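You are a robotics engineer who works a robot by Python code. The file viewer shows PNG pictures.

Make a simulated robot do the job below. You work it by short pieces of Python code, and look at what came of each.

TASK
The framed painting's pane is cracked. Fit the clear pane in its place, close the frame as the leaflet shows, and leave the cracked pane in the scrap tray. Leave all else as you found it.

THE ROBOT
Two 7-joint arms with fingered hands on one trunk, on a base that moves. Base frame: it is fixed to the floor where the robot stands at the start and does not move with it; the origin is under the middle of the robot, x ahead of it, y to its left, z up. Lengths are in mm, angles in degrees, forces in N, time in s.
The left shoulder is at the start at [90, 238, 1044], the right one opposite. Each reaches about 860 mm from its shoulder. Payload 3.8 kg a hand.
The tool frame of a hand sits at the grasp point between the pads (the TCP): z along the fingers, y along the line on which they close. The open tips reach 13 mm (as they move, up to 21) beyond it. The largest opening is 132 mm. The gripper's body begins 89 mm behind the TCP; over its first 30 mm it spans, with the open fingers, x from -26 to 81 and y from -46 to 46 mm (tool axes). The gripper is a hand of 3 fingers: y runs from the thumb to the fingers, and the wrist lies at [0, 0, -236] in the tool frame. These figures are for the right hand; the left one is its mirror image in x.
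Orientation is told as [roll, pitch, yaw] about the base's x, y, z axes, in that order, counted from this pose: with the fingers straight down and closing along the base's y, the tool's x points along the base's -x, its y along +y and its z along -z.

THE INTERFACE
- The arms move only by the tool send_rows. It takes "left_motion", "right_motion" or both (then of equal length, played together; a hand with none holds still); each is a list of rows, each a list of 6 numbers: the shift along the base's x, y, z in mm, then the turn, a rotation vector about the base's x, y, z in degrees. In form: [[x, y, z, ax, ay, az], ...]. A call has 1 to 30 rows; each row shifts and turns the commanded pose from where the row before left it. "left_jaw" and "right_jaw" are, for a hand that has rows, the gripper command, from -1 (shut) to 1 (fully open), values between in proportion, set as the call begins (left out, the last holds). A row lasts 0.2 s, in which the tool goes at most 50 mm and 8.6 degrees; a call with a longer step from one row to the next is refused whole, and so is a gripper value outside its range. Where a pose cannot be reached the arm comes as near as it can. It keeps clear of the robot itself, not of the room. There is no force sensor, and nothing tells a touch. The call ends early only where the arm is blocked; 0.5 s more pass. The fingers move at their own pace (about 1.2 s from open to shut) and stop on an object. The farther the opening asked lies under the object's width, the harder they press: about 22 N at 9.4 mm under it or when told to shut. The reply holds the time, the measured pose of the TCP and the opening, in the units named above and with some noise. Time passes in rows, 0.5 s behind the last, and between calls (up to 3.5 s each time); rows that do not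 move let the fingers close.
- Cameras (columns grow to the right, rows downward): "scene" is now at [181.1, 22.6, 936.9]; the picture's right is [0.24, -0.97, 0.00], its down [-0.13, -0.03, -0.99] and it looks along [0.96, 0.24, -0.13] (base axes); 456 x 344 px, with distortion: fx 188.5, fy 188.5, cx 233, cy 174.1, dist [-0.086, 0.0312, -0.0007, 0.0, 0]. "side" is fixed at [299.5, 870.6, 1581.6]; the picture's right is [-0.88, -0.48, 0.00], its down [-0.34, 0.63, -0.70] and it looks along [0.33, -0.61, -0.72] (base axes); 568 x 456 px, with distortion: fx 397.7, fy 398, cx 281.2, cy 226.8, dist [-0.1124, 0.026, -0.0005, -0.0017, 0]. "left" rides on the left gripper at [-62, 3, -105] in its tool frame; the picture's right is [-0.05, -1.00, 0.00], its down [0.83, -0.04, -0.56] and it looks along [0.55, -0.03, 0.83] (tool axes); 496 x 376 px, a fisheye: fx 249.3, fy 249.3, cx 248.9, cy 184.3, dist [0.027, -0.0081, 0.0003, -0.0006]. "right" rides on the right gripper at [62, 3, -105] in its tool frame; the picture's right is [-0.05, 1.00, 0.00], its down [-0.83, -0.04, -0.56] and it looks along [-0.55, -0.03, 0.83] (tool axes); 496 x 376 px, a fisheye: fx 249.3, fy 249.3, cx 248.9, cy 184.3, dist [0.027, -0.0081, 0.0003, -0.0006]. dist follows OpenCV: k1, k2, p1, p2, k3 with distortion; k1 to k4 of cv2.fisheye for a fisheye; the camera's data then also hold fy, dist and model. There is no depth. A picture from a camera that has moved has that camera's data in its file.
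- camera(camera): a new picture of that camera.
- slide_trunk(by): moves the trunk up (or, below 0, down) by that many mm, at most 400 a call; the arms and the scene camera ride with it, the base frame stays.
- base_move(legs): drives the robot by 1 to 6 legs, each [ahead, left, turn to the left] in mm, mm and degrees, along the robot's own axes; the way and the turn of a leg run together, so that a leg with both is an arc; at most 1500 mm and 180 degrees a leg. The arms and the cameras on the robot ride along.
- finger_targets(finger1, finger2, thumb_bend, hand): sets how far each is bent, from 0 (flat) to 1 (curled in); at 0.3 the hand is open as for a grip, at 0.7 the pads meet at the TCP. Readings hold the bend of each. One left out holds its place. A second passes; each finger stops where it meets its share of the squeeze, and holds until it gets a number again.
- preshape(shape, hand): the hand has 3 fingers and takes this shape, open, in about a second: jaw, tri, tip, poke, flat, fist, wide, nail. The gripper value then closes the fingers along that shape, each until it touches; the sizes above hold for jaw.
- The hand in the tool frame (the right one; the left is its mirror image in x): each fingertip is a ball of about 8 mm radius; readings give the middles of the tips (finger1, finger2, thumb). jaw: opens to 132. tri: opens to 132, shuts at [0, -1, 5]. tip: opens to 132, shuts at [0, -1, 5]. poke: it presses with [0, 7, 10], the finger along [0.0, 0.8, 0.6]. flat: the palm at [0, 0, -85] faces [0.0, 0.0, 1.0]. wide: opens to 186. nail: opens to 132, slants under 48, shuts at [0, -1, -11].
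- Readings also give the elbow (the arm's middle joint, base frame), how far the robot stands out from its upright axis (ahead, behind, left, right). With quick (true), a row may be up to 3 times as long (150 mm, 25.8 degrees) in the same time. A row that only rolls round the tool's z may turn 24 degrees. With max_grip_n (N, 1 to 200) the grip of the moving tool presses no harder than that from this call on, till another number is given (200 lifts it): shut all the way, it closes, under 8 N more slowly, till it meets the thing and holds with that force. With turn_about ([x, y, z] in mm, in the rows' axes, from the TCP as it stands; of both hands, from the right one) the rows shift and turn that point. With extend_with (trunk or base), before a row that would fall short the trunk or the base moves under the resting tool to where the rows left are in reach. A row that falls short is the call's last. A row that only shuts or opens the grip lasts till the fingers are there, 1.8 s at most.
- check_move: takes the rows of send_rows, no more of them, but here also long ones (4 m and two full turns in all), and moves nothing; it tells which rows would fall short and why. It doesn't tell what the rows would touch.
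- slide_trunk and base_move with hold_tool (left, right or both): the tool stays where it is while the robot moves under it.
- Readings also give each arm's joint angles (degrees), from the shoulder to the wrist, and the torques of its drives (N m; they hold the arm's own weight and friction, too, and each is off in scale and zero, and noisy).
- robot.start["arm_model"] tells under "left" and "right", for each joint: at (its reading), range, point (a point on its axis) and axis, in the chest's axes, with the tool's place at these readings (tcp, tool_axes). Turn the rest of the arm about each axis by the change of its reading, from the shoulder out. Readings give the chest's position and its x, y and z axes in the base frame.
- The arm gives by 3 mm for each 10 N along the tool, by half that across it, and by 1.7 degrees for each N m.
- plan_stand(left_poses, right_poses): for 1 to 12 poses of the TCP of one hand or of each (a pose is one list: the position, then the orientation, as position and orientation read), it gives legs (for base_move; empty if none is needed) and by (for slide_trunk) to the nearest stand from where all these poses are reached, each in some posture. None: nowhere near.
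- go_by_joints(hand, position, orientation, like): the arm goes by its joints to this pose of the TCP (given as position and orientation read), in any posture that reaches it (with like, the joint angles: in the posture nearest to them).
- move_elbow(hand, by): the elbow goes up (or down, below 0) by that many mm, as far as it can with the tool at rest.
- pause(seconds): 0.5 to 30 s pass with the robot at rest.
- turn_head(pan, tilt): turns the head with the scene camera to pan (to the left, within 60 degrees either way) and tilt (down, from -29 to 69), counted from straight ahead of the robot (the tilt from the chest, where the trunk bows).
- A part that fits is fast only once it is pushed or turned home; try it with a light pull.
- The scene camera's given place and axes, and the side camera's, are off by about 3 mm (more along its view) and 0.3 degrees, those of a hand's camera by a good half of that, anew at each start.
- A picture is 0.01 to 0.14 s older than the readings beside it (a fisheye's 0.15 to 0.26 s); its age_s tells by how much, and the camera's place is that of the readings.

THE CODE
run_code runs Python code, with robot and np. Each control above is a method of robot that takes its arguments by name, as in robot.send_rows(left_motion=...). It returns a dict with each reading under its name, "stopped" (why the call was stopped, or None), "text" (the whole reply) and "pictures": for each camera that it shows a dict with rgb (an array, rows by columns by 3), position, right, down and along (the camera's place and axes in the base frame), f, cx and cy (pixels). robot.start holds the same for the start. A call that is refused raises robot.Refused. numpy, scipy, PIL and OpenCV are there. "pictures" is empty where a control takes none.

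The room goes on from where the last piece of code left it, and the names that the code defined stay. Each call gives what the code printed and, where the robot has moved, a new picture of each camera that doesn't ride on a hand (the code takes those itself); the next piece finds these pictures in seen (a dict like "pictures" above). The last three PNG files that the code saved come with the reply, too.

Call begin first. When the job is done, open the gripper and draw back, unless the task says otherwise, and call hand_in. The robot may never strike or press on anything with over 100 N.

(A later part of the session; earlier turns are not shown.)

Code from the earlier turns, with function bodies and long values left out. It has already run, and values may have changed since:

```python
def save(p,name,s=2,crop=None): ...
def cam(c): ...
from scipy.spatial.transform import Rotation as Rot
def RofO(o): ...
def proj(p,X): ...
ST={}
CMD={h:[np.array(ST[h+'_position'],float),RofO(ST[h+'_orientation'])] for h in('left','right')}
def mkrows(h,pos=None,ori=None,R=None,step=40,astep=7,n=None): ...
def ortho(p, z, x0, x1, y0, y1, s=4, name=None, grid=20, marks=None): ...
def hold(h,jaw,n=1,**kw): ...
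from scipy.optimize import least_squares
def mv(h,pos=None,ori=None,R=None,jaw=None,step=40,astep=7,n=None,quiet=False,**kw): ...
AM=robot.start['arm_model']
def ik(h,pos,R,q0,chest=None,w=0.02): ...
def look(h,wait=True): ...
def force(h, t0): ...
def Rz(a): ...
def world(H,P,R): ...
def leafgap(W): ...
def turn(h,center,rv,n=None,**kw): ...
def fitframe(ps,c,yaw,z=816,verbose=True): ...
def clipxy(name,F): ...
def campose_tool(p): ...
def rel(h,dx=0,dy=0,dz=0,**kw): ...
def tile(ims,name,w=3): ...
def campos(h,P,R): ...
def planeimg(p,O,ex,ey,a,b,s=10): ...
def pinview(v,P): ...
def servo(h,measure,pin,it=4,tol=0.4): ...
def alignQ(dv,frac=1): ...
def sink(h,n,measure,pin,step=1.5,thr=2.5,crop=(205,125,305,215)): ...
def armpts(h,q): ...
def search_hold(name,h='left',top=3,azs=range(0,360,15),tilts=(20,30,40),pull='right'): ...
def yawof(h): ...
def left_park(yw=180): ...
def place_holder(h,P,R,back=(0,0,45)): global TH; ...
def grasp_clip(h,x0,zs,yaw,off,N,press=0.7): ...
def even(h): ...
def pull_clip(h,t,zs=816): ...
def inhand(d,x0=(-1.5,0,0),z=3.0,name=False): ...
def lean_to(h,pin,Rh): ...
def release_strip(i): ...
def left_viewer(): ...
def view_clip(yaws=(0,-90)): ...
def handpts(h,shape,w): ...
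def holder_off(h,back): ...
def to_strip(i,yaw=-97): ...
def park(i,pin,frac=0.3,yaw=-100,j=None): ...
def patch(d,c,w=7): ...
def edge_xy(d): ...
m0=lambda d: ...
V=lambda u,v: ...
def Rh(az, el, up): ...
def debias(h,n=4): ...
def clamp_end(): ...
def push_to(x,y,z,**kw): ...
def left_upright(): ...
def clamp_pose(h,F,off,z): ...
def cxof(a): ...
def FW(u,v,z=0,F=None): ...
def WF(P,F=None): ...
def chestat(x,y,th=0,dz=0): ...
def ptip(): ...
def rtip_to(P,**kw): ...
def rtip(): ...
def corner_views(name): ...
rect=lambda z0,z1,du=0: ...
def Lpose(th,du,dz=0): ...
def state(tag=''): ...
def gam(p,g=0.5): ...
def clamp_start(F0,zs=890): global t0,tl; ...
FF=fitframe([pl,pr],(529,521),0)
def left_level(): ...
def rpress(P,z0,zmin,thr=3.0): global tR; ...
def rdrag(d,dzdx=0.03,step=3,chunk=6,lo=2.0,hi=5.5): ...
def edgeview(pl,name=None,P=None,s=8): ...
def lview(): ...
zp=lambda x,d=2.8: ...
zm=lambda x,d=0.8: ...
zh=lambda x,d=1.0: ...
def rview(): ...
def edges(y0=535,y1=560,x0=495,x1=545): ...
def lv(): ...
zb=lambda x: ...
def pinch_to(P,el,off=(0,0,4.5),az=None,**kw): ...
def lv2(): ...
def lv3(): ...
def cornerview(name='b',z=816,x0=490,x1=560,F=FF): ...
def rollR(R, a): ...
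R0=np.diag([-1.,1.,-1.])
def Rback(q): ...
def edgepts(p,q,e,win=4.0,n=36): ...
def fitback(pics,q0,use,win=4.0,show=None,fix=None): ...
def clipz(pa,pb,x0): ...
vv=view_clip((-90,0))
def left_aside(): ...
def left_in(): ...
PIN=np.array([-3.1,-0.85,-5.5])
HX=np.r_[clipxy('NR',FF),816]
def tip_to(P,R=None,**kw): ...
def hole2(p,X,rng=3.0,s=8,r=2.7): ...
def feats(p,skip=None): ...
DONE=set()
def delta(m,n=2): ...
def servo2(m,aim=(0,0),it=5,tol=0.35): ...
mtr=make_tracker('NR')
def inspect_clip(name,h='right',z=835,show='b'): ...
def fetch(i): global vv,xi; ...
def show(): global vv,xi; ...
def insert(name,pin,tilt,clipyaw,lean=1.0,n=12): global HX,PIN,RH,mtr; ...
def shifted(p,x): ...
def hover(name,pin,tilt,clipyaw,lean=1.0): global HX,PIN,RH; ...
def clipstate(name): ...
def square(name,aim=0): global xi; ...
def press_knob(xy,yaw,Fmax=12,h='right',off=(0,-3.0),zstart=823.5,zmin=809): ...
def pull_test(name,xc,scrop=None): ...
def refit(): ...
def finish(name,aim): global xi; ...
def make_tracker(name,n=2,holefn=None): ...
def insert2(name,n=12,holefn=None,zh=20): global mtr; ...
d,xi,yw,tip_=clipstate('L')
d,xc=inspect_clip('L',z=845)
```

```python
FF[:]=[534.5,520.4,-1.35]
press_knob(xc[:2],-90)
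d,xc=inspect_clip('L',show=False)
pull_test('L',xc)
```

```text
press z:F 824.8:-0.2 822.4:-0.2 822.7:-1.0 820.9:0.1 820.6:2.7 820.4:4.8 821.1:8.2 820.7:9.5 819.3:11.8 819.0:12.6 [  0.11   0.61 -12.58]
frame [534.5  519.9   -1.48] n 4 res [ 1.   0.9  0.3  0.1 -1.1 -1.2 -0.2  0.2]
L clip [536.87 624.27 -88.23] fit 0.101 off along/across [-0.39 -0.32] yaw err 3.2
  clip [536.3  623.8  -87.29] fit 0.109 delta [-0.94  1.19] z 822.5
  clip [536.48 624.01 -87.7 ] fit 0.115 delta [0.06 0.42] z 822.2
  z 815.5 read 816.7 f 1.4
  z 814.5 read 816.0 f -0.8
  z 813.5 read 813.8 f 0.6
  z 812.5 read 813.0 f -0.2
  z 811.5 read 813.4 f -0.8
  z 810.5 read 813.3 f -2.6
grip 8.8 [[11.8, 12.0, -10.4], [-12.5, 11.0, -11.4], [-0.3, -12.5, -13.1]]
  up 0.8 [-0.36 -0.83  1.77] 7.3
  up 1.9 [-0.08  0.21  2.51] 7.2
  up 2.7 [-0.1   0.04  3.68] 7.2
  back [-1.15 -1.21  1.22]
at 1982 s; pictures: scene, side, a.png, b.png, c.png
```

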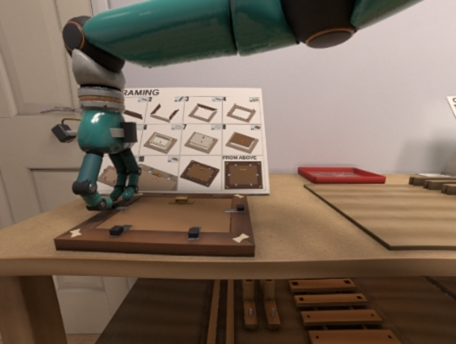

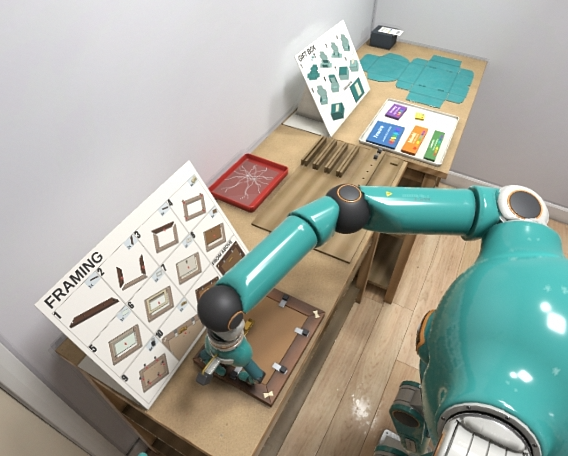

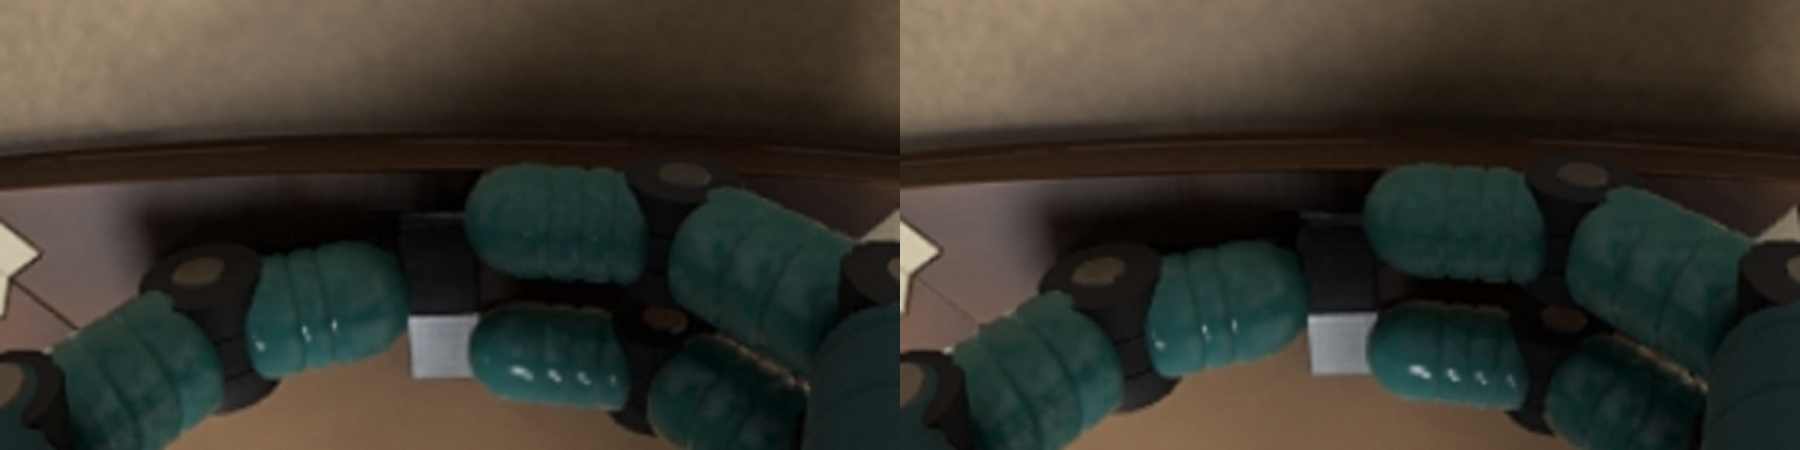

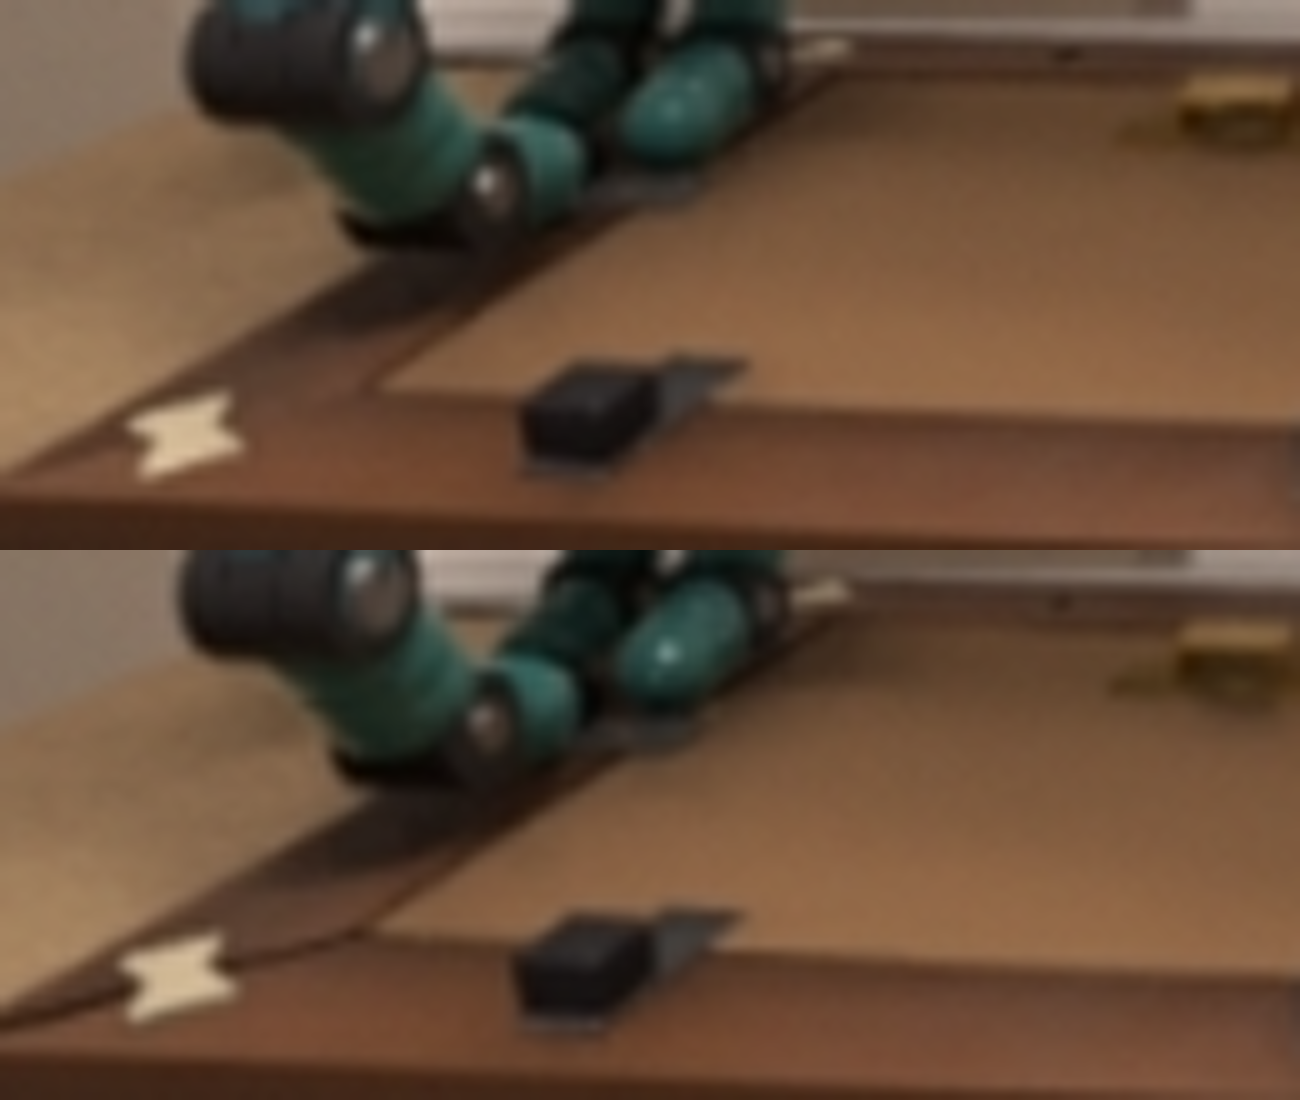

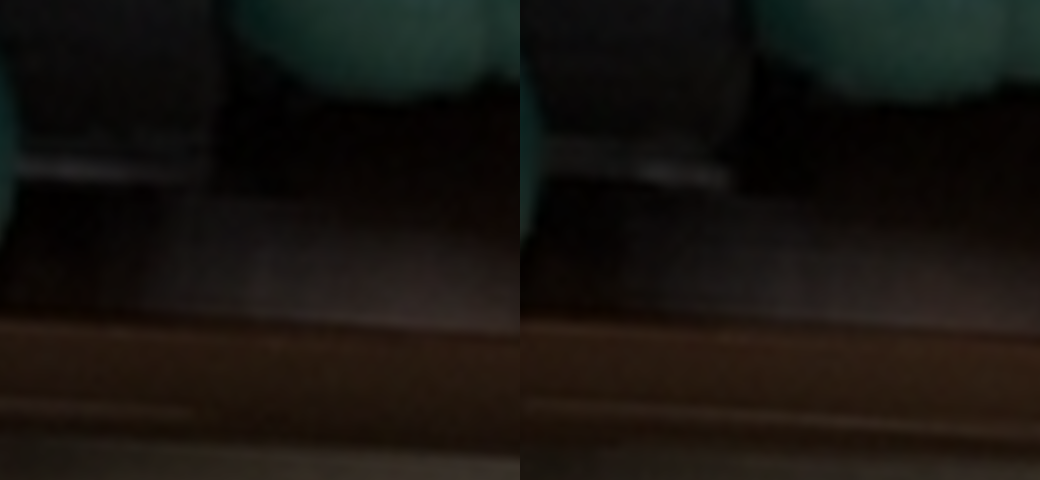

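```python
DONE.add('L')
d,xc=inspect_clip('L',z=850,show=False); save(d,'a',2)
Fr=fitframe([d,look('right')],FF[:2],FF[2]); FF[:]=Fr
H_=handpts('right','nail',24)
for nm in('FL','FR'):
    X=clipxy(nm,FF)
    print(nm,X,[ (yw,round(leafgap(world(H_,[X[0]-2,X[1],812],RofO([0,0,yw]))),1)) for yw in(163,172,180,188)])
    print('  lean',[round(leafgap(world(H_,[X[0]-2,X[1],812],Rz(165)@alignQ([tx,ty,-1])@R0)),1) for tx,ty in((-.065,-.067),(0,.06),(-.02,-.05))])
print(AM['right']['range'])
for nm in('FL','FR'):
    X=clipxy(nm,FF)
    for yw in(163,180): print(nm,yw,ik('right',np.r_[X,813],RofO([0,0,yw]),np.array([120,30,-70,90,97,-92,160.])))
```

```text
frame [533.43 520.65  -1.11] n 4 res [ 0.4  0.1  0.2  0.1 -0.4 -0.6 -0.3  0.4]
L clip [534.7  624.8  -87.69] fit 0.070 off along/across [-0.15 -0.75] yaw err 3.4
frame [533.46 520.61  -1.12] n 8 res [ 0.5  0.1  0.3  0.  -0.3 -0.6 -0.3  0.4  0.5  0.2  0.3  0.  -0.5 -0.5
 -0.4  0.5]
FL [613.38 567.06] [(163, np.float64(16.0)), (172, np.float64(13.6)), (180, np.float64(12.7)), (188, np.float64(12.9))]
  lean [np.float64(5.5), np.float64(16.7), np.float64(11.5)]
FR [611.51 471.08] [(163, np.float64(17.6)), (172, np.float64(15.2)), (180, np.float64(14.3)), (188, np.float64(14.5))]
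  lean [np.float64(7.1), np.float64(18.3), np.float64(13.2)]
[[-66.0, 170.0], [-23.0, 147.0], [-147.0, 147.0], [2.0, 144.0], [-164.0, 164.0], [-115.0, 115.0], [-172.0, 172.0]]
FL 163 (array([125.44,  11.16, -87.49,  49.41, 101.64, -82.76, 170.98]), np.float64(0.008644464544733816), np.float64(1.0235202803706898))
FL 180 (array([123.98,  11.05, -84.2 ,  49.4 ,  98.27, -84.4 , 154.26]), np.float64(0.004792643455987682), np.float64(17.738405068741542))
FR 163 (array([ 100.36,   20.58,  -47.63,   73.2 ,   64.63, -107.7 ,  172.  ]), np.float64(0.017116865370284378), np.float64(2.842170943040401e-14))
FR 180 (array([123.38,  30.38, -88.89,  73.77, 100.38, -79.8 , 158.64]), np.float64(0.005582070096610927), np.float64(13.361575749518806))
at 1984 s; pictures: scene, side, a.png
```

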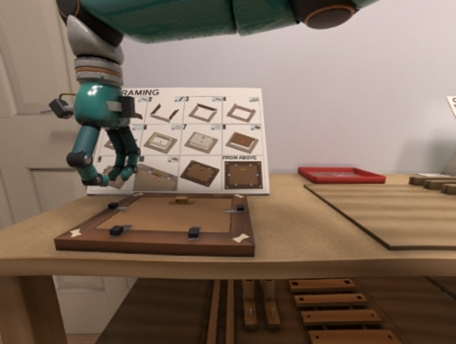

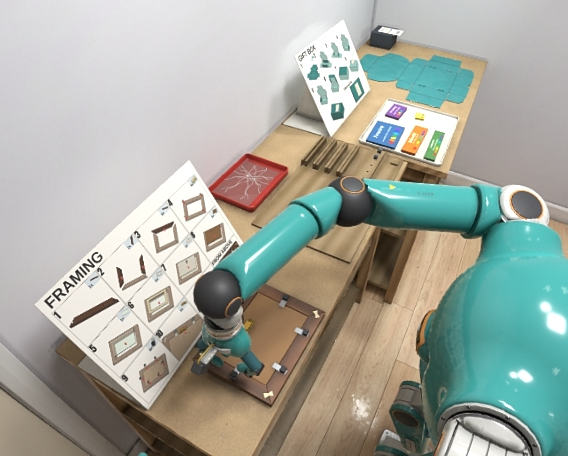

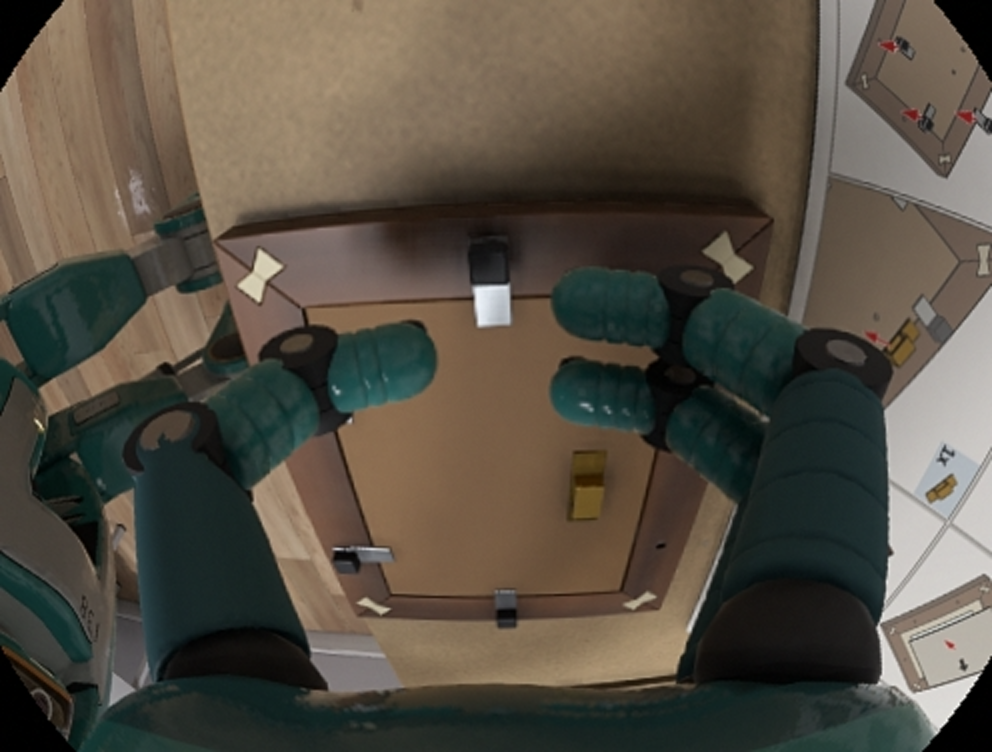

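```python
xc,tg=grasp_clip('right',xc,816,xc[2],(1.5,0),10,press=0)
rel('right',dz=2.2,step=1.5)
d=look('right'); Fr=fitframe([d],FF[:2],FF[2]); print(force('right',tg))
for k in range(3):
    turn('right',CMD['right'][0],[0,0,0.4],n=1); rel('right',dx=-2.0,dy=0.2,n=2)
    d=look('right'); Fr=fitframe([d],Fr[:2],Fr[2]); print(force('right',tg),ST['right_width'])
hold('right',-0.78,1); hold('right',-0.62,1)
rel('right',dz=8,step=3)
FF[:]=Fr
d,xc=inspect_clip('L',z=850,show=False); save(d,'a',2)
FF[:]=fitframe([d,look('right')],FF[:2],FF[2])
for bx,by in[(63,435),(100,380),(110,340)]:
    ch=chestat(bx,by)
    print(bx,by,[(nm,np.round(ik('right',np.r_[clipxy(nm,FF),813],RofO([0,0,165]),np.array([124,15,-85,55,100,-83,165.]),ch)[0])) for nm in('FL','FR')])
print(ST['stands out'])
```

```text
clip [534.08 623.88 -87.21] fit 0.089 delta [0.05 1.71] z 823.0
  clip [535.02 624.41 -87.63] fit 0.104 delta [-0.21 -0.05] z 822.8
  z 815.5 read 818.3 f 0.3
  z 814.5 read 815.4 f -0.1
  z 813.5 read 815.0 f 0.7
  z 812.5 read 814.6 f -0.1
  z 811.5 read 813.5 f -0.3
  z 810.5 read 813.3 f -2.3
grip 8.3 [[12.0, 10.7, -11.2], [-11.7, 10.9, -11.3], [0.5, -12.4, -13.1]]
frame [533.34 520.67  -0.78] n 3 res [ 0.  -0.8  0.5  0.2 -0.5  0.6]
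[ 0.13 -0.81  2.25]
frame [531.71 520.57  -0.35] n 3 res [ 0.2 -1.   1.1 -0.5 -1.3  1.5]
[ 0.12 -0.17  2.6 ] 6.9
frame [530.95 521.89  -0.02] n 3 res [-0.3 -1.5  0.6  0.7 -0.3  0.8]
[-0.36  0.18  1.61] 6.9
frame [530.24 521.36   0.49] n 3 res [ 0.  -1.3  1.3 -0.3 -1.3  1.6]
[ 0.32 -0.76  2.46] 6.3
frame [529.8  522.5    0.24] n 4 res [-0.2 -1.1  0.8 -0.1  0.2  0.6 -0.8  0.6]
L clip [528.45 626.57 -88.19] fit 0.071 off along/across [-0.08 -0.92] yaw err 1.6
frame [529.89 522.46   0.25] n 8 res [-0.1 -1.2  0.8 -0.2  0.2  0.6 -0.7  0.6 -0.4 -1.   0.7 -0.1  0.   0.6
 -0.8  0.6]
63 435 [('FL', array([125.,  11., -87.,  50., 102., -83., 170.])), ('FR', array([ 130.,   30., -100.,   74.,  110.,  -72.,  172.]))]
100 380 [('FL', array([131.,   2., -96.,  44., 112., -79., 172.])), ('FR', array([ 143.,   19., -117.,   73.,  129.,  -61.,  172.]))]
110 340 [('FL', array([127., -11., -78.,  24.,  94., -88., 166.])), ('FR', array([ 143.,   12., -117.,   66.,  132.,  -63.,  172.]))]
[538.0, 280.0, 678.0, 314.0]
at 2003 s; pictures: scene, side, a.png
```

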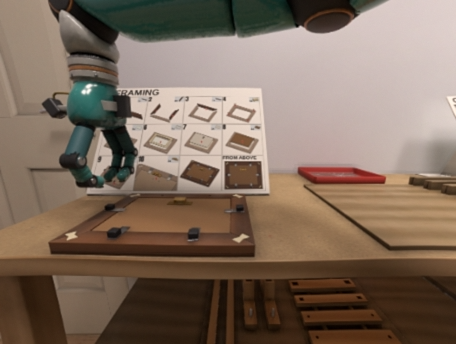

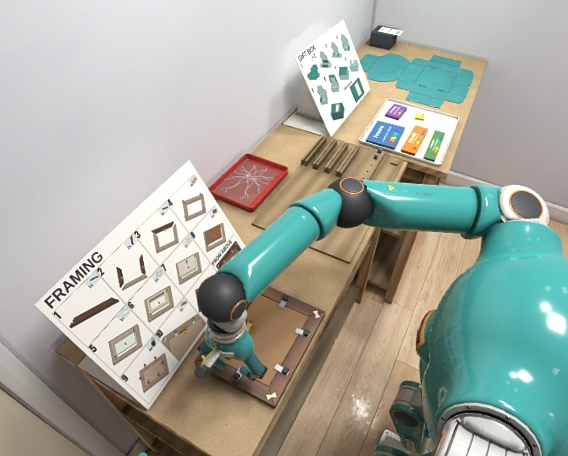

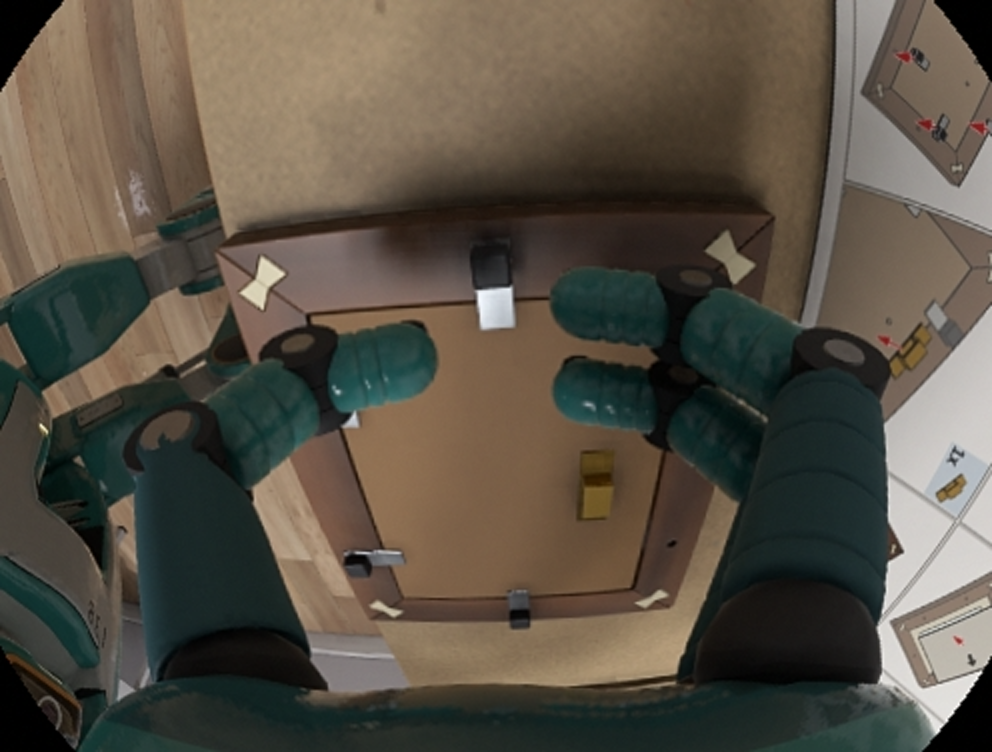

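```python
mv('right',[520,560,900],quiet=True,step=20)
mv('right',[540,521,900],[0,0,-135],quiet=True,astep=8)
mv('right',[560,521,880],[0,0,-179.9],astep=8); print(ST['right_joint angles'])
for nm in('FL','FR'):
    for yw in(170,163):
        print(nm,yw); r_=robot.check_move(right_motion=mkrows('right',np.r_[clipxy(nm,FF),813],[0,0,yw])[0]); print(r_['text'][:300])
d=look('right'); save(d,'a',3); print(feats(d))
```

```text
right pos [560.0, 519.0, 882.2] ori [0.1, 0.0, 179.9] w 23.4 err [ 0.  -2.   2.2] stop None
[124.1, 26.2, -74.1, 78.5, 96.0, -92.8, 169.6]
FL 170
every row is in reach
right fingertips at the last pose, as now bent (base frame): [[617.0, 547.0, 825.0], [593.0, 550.0, 826.0], [613.0, 590.0, 827.0]]
FL 163
every row is in reach
right fingertips at the last pose, as now bent (base frame): [[614.0, 546.0, 825.0], [591.0, 552.0, 826.0], [615.0, 590.0, 827.0]]
FR 170
every row is in reach
right fingertips at the last pose, as now bent (base frame): [[618.0, 451.0, 825.0], [594.0, 454.0, 826.0], [613.0, 494.0, 827.0]]
FR 163
every row is in reach
right fingertips at the last pose, as now bent (base frame): [[615.0, 450.0, 825.0], [592.0, 456.0, 826.0], [616.0, 494.0, 827.0]]
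{'FL': array([609.74, 570.12, 816.  ]), 1: array([449.7, 624.8, 816. ]), 2: array([607.8, 625.5, 816. ]), 3: array([610.6, 418.1, 816. ])}
at 2008 s; pictures: scene, side, a.png
```

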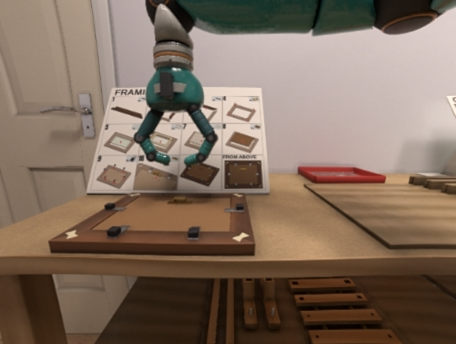

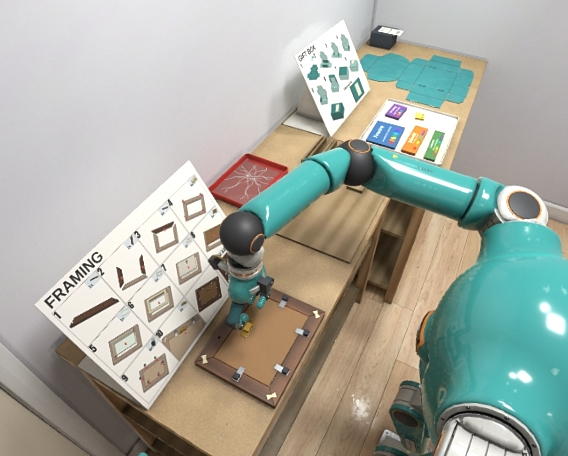

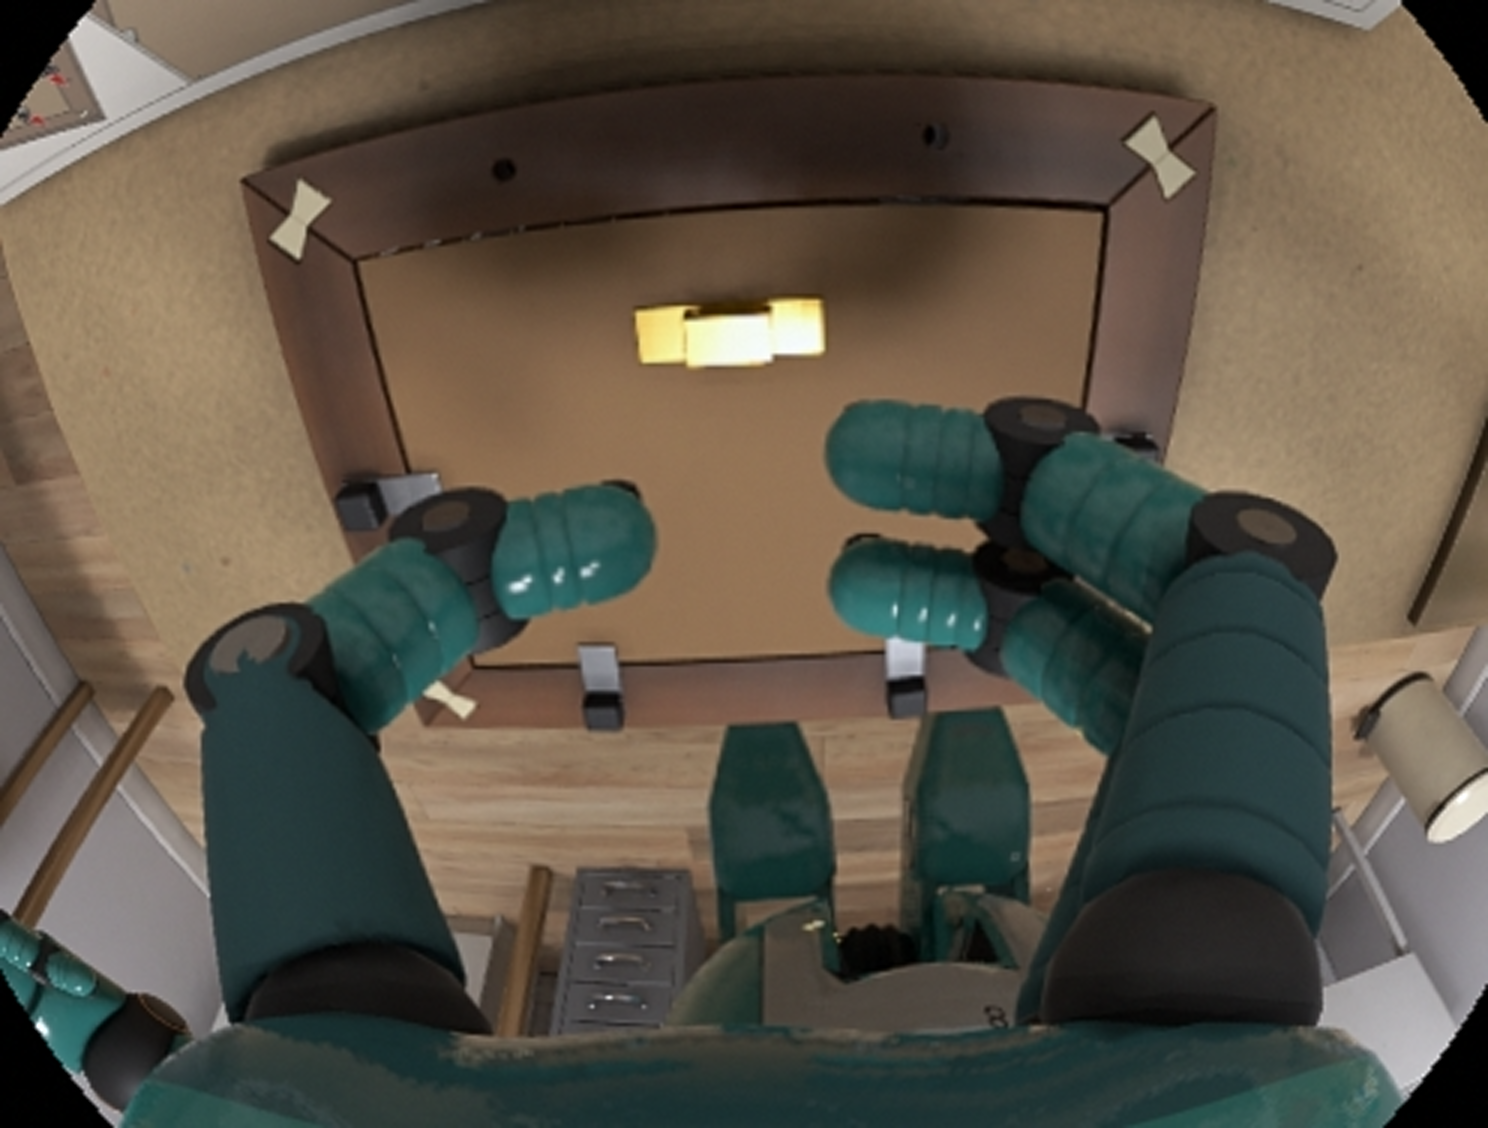

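```python
FF[:]=[530.4,521.9,0.4]
fetch(4); show()
print(fitframe([vv[1][0],vv[0][0]],FF[:2],FF[2]))
```

```text
yaw -179.89999999999998 [124.1, 26.2, -74.1, 78.4, 96.0, -92.9, 169.4]
  clip [ 527.73 -195.87  -85.47] fit 0.038 delta [-0.17  2.35] z 824.5
  clip [ 527.37 -196.74  -85.43] fit 0.024 delta [ 0.81 -0.73] z 825.5
  clip [ 527.06 -196.5   -85.62] fit 0.034 delta [-0.22 -0.62] z 825.1
  clip [ 527.03 -196.5   -85.49] fit 0.033 delta [-0.14 -0.51] z 825.1
  z 817.7 read 819.2 f 0.2
  z 816.7 read 819.2 f 1.8
  z 815.7 read 817.9 f -0.1
  z 814.7 read 816.7 f 0.8
  z 813.7 read 816.4 f -0.8
  z 812.7 read 816.2 f -2.2
grip 7.8 [[10.7, 10.9, -10.5], [-12.1, 9.9, -11.4], [0.1, -13.5, -11.7]]
7.2 [[10.7, 10.9, -10.5], [-11.7, 9.7, -11.2], [0.1, -13.5, -11.7]]
  in hand [-0.84 -1.42 -1.67] fit 0.153
yaw -90 right of picture in tool-up [ 0.01 -1.   -0.  ]
yaw 0 right of picture in tool-up [-1.   -0.01 -0.  ]
  in hand [-2.14 -1.76 -1.12] fit 0.028
  in hand [-1.73 -1.91  0.07] fit 0.039
frame [531.25 522.42  -0.16] n 4 res [-0.4 -0.   0.3 -0.1 -0.4  0.1  0.5  0.1]
[531.25 522.42  -0.16]
at 2043 s; pictures: scene, side, a.png, b.png
```

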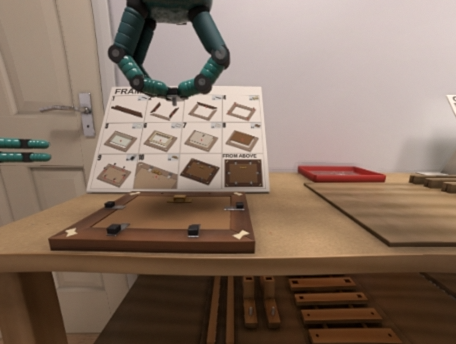

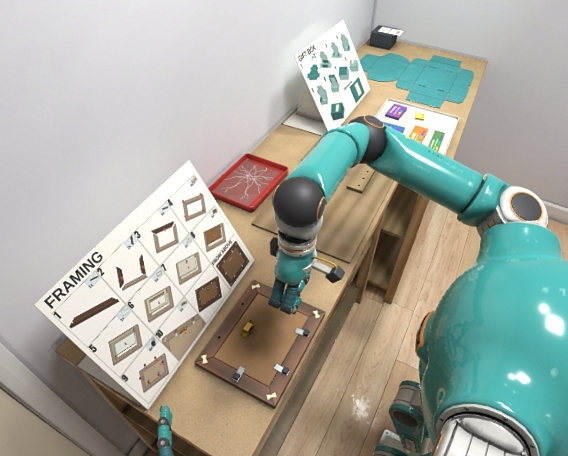

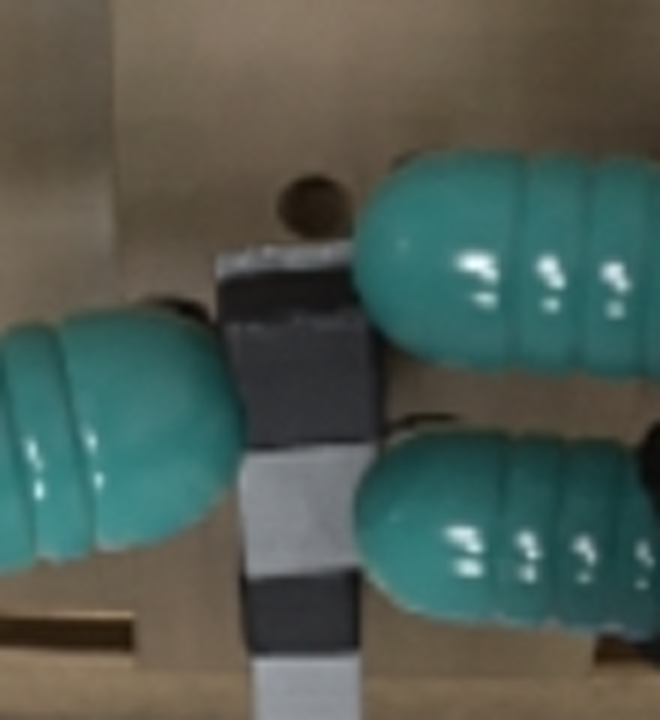

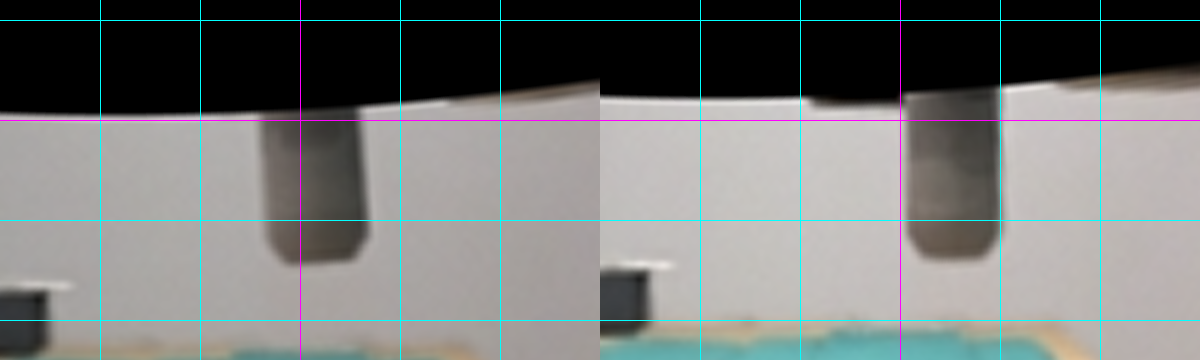

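```python
FF[:]=[530.6,522.0,0.2]
mv('right',[520,521,930],[0,0,-90],quiet=True,astep=8)
mv('right',[570,550,900],[0,0,-170],quiet=True,astep=8)
hover('FL',[-2.45,-2.3,-6.0],(-.01,-.055),-0.5,lean=0.8)
print(ST['right_joint angles'],'gap',leafgap(world(handpts('right','nail',8),CMD['right'][0]-[0,0,28],CMD['right'][1])))
d=look('right'); save(d,'b',3); print(feats(d,'FL'),hole2(d,HX)); inhand(d,x0=xi)
save(cam('side'),'a',5,(130,230,330,400))
```

```text
[128.2, 10.9, -85.0, 49.2, 101.3, -88.5, 154.5] gap 16.48931798282726
{'FR': array([611.08, 473.34, 816.  ]), 1: array([449.3, 624.8, 816. ]), 2: array([607.5, 625.3, 816. ]), 3: array([610.3, 416.8, 816. ])} (array([609.37, 569.46, 816.  ]), 0.8481705188751221)
  in hand [-1.87 -1.39 -1.8 ] fit 0.064
at 2051 s; pictures: scene, side, b.png, a.png
```

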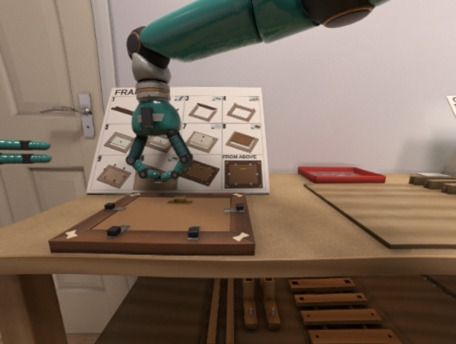

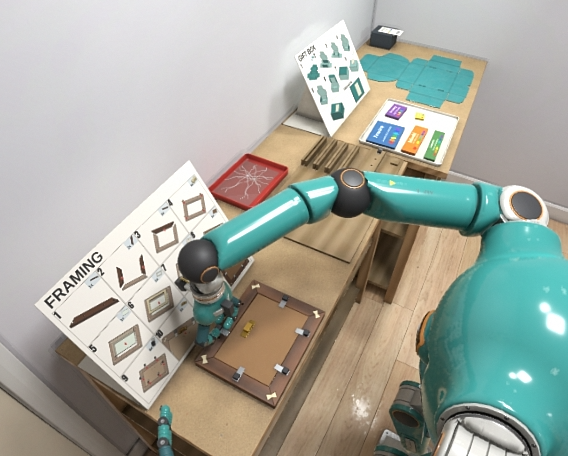

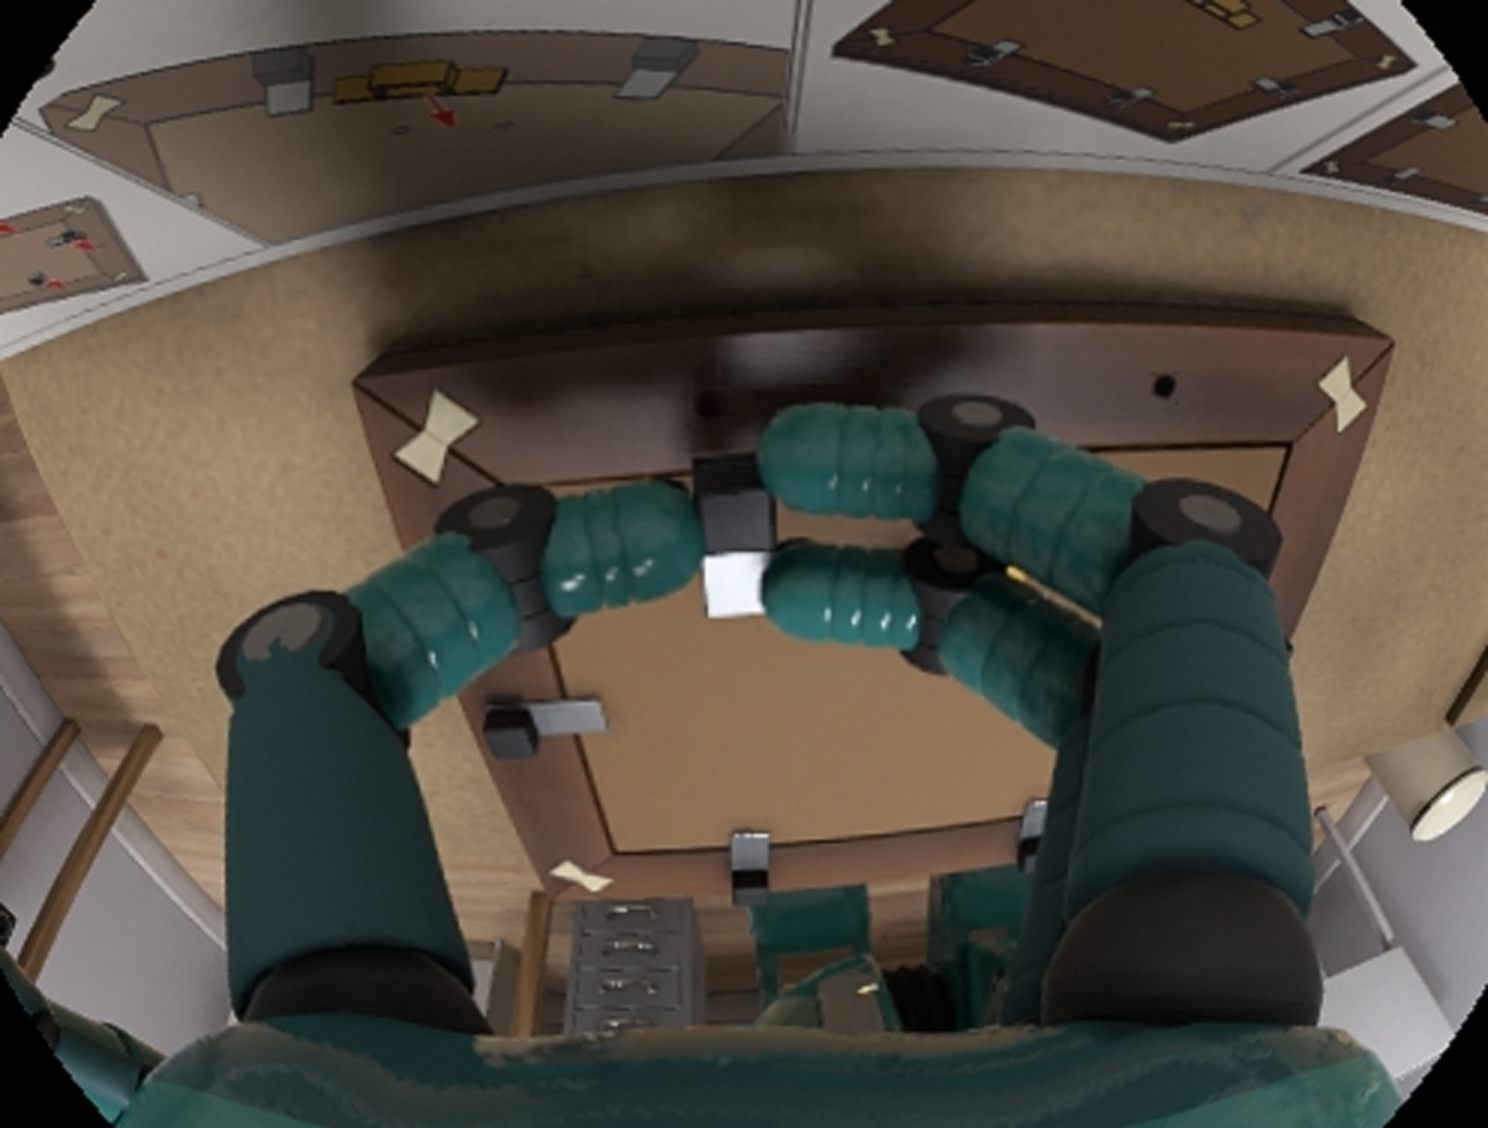

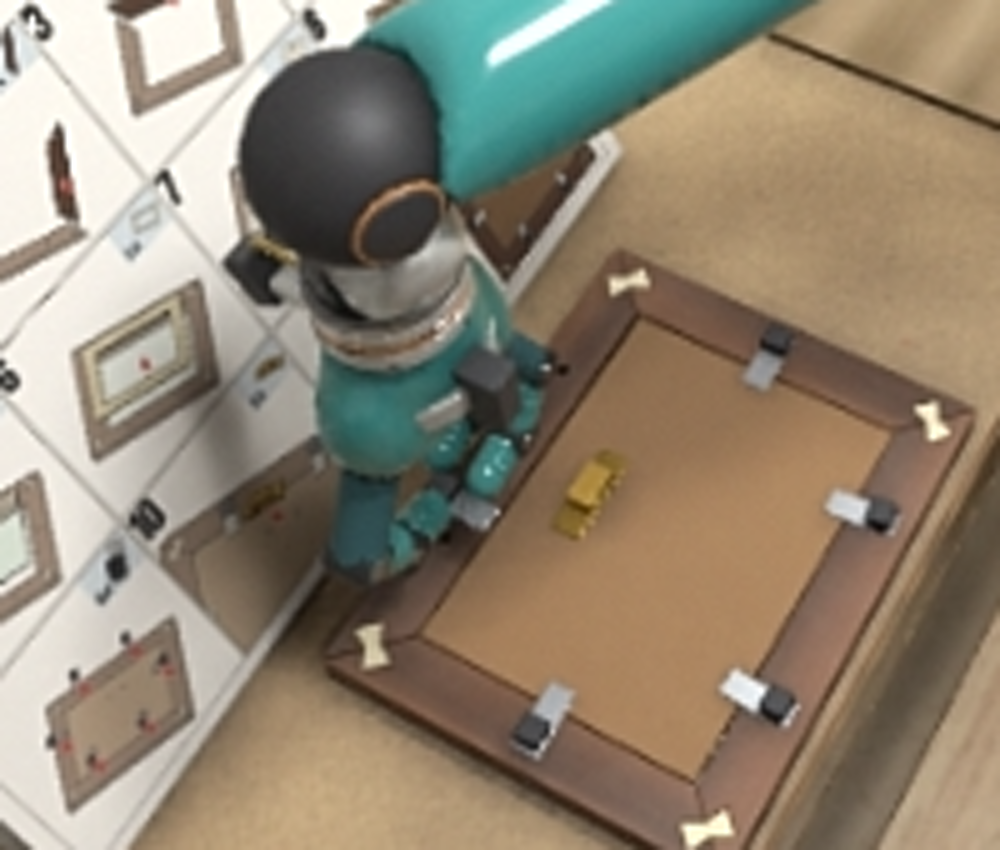

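```python
FF[:]=[530.3,521.6,0.7]
tip_=insert2('FL',n=8)
d,xi,yw,tip_=clipstate('FL')
```

```text
hole [609.4  569.37 816.  ] cc 0.86 ['FR', 1, 2, 3]
  hole [609.4  569.37 816.  ] cc 0.85 ['FR', 1, 2, 3]
  delta [1.37 3.37] tip z 838.4
  delta [ 0.55 -0.63] tip z 838.0
  delta [ 1.15 -0.19] tip z 822.8
  delta [-0.66 -0.18] tip z 822.7
  delta [-0.82 -0.11] tip z 817.8
  delta [ 0.19 -0.02] tip z 817.3
landmarks 4
  cmd 820.5 tipz 817.3 f [ 0.04 -0.   -0.14] w 7.1 dl [ 0.17  0.   -1.59]
  cmd 819.5 tipz 816.2 f [ 0.16  0.39 -0.77] w 7.1 dl [ 0.04  0.14 -0.89]
  cmd 818.5 tipz 814.6 f [ 0.47  0.68 -0.57] w 7.0 dl [0.01 0.28 0.77]
  cmd 817.5 tipz 813.9 f [ 0.4   0.56 -0.69] w 7.0 dl [-0.01  0.43  1.94]
  cmd 816.5 tipz 812.7 f [-0.11 -0.47 -0.48] w 7.0 dl [ 0.39 -0.21  2.54]
  cmd 815.5 tipz 811.8 f [ 0.59 -0.61 -0.12] w 6.9 dl [ 1.09 -0.01  3.62]
  cmd 814.5 tipz 810.5 f [ 0.15  0.06 -0.77] w 6.4 dl [0.42 0.57 5.18]
  cmd 813.5 tipz 808.9 f [ 0.06 -0.14 -0.42] w 4.9 dl [0.52 0.47 6.49]
  in hand [-1.73  0.57  3.58] fit 0.121
  depth 6.4 dl [0.5  0.26] inhand [-2.    0.22  4.85] 0.124 frame [530.9 521.5   0.4] yaw err 4.9 w 4.9
at 2067 s; pictures: scene, side, a.png
```

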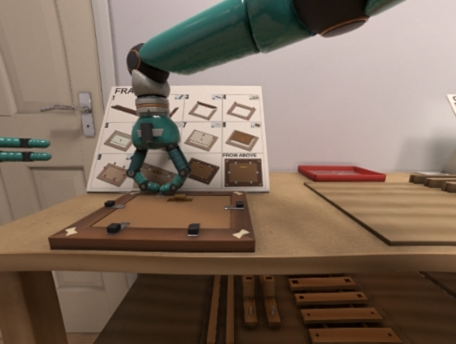

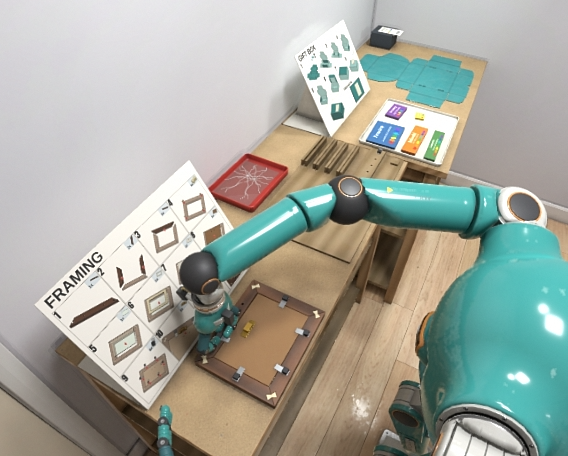

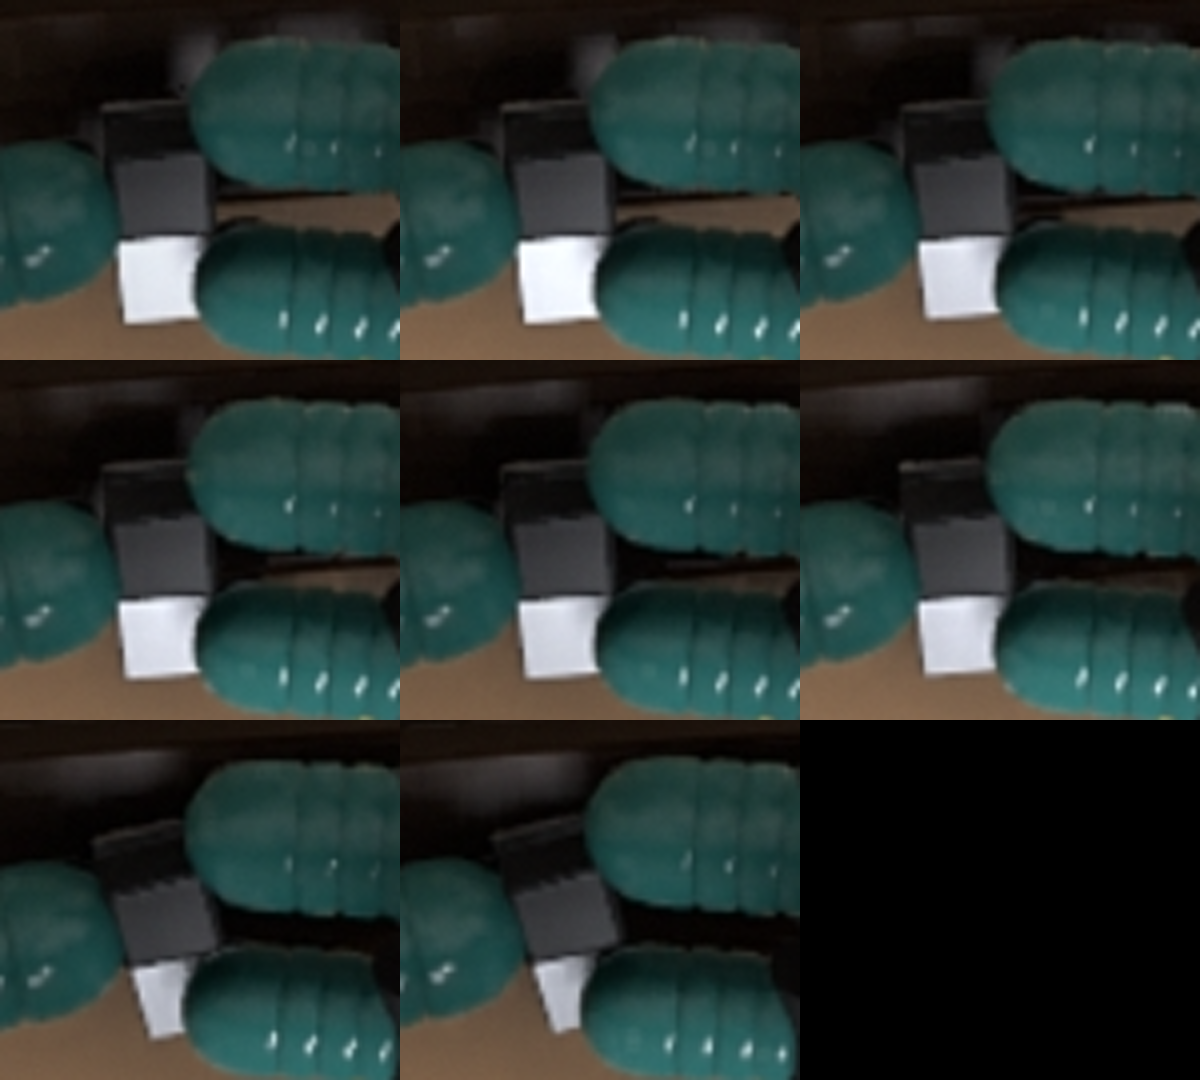

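```python
def planview(name,nm='a',z=820.5):
    d=look('right');X=clipxy(name,FF)
    return ortho(gam(d,.6),z,X[0]-30,X[0]+20,X[1]-25,X[1]+25,18,nm,5)
planview('FL'); print(yawof('right'));
```

```text
-179.3100512930589
at 2068 s; pictures: scene, side, a.png
```

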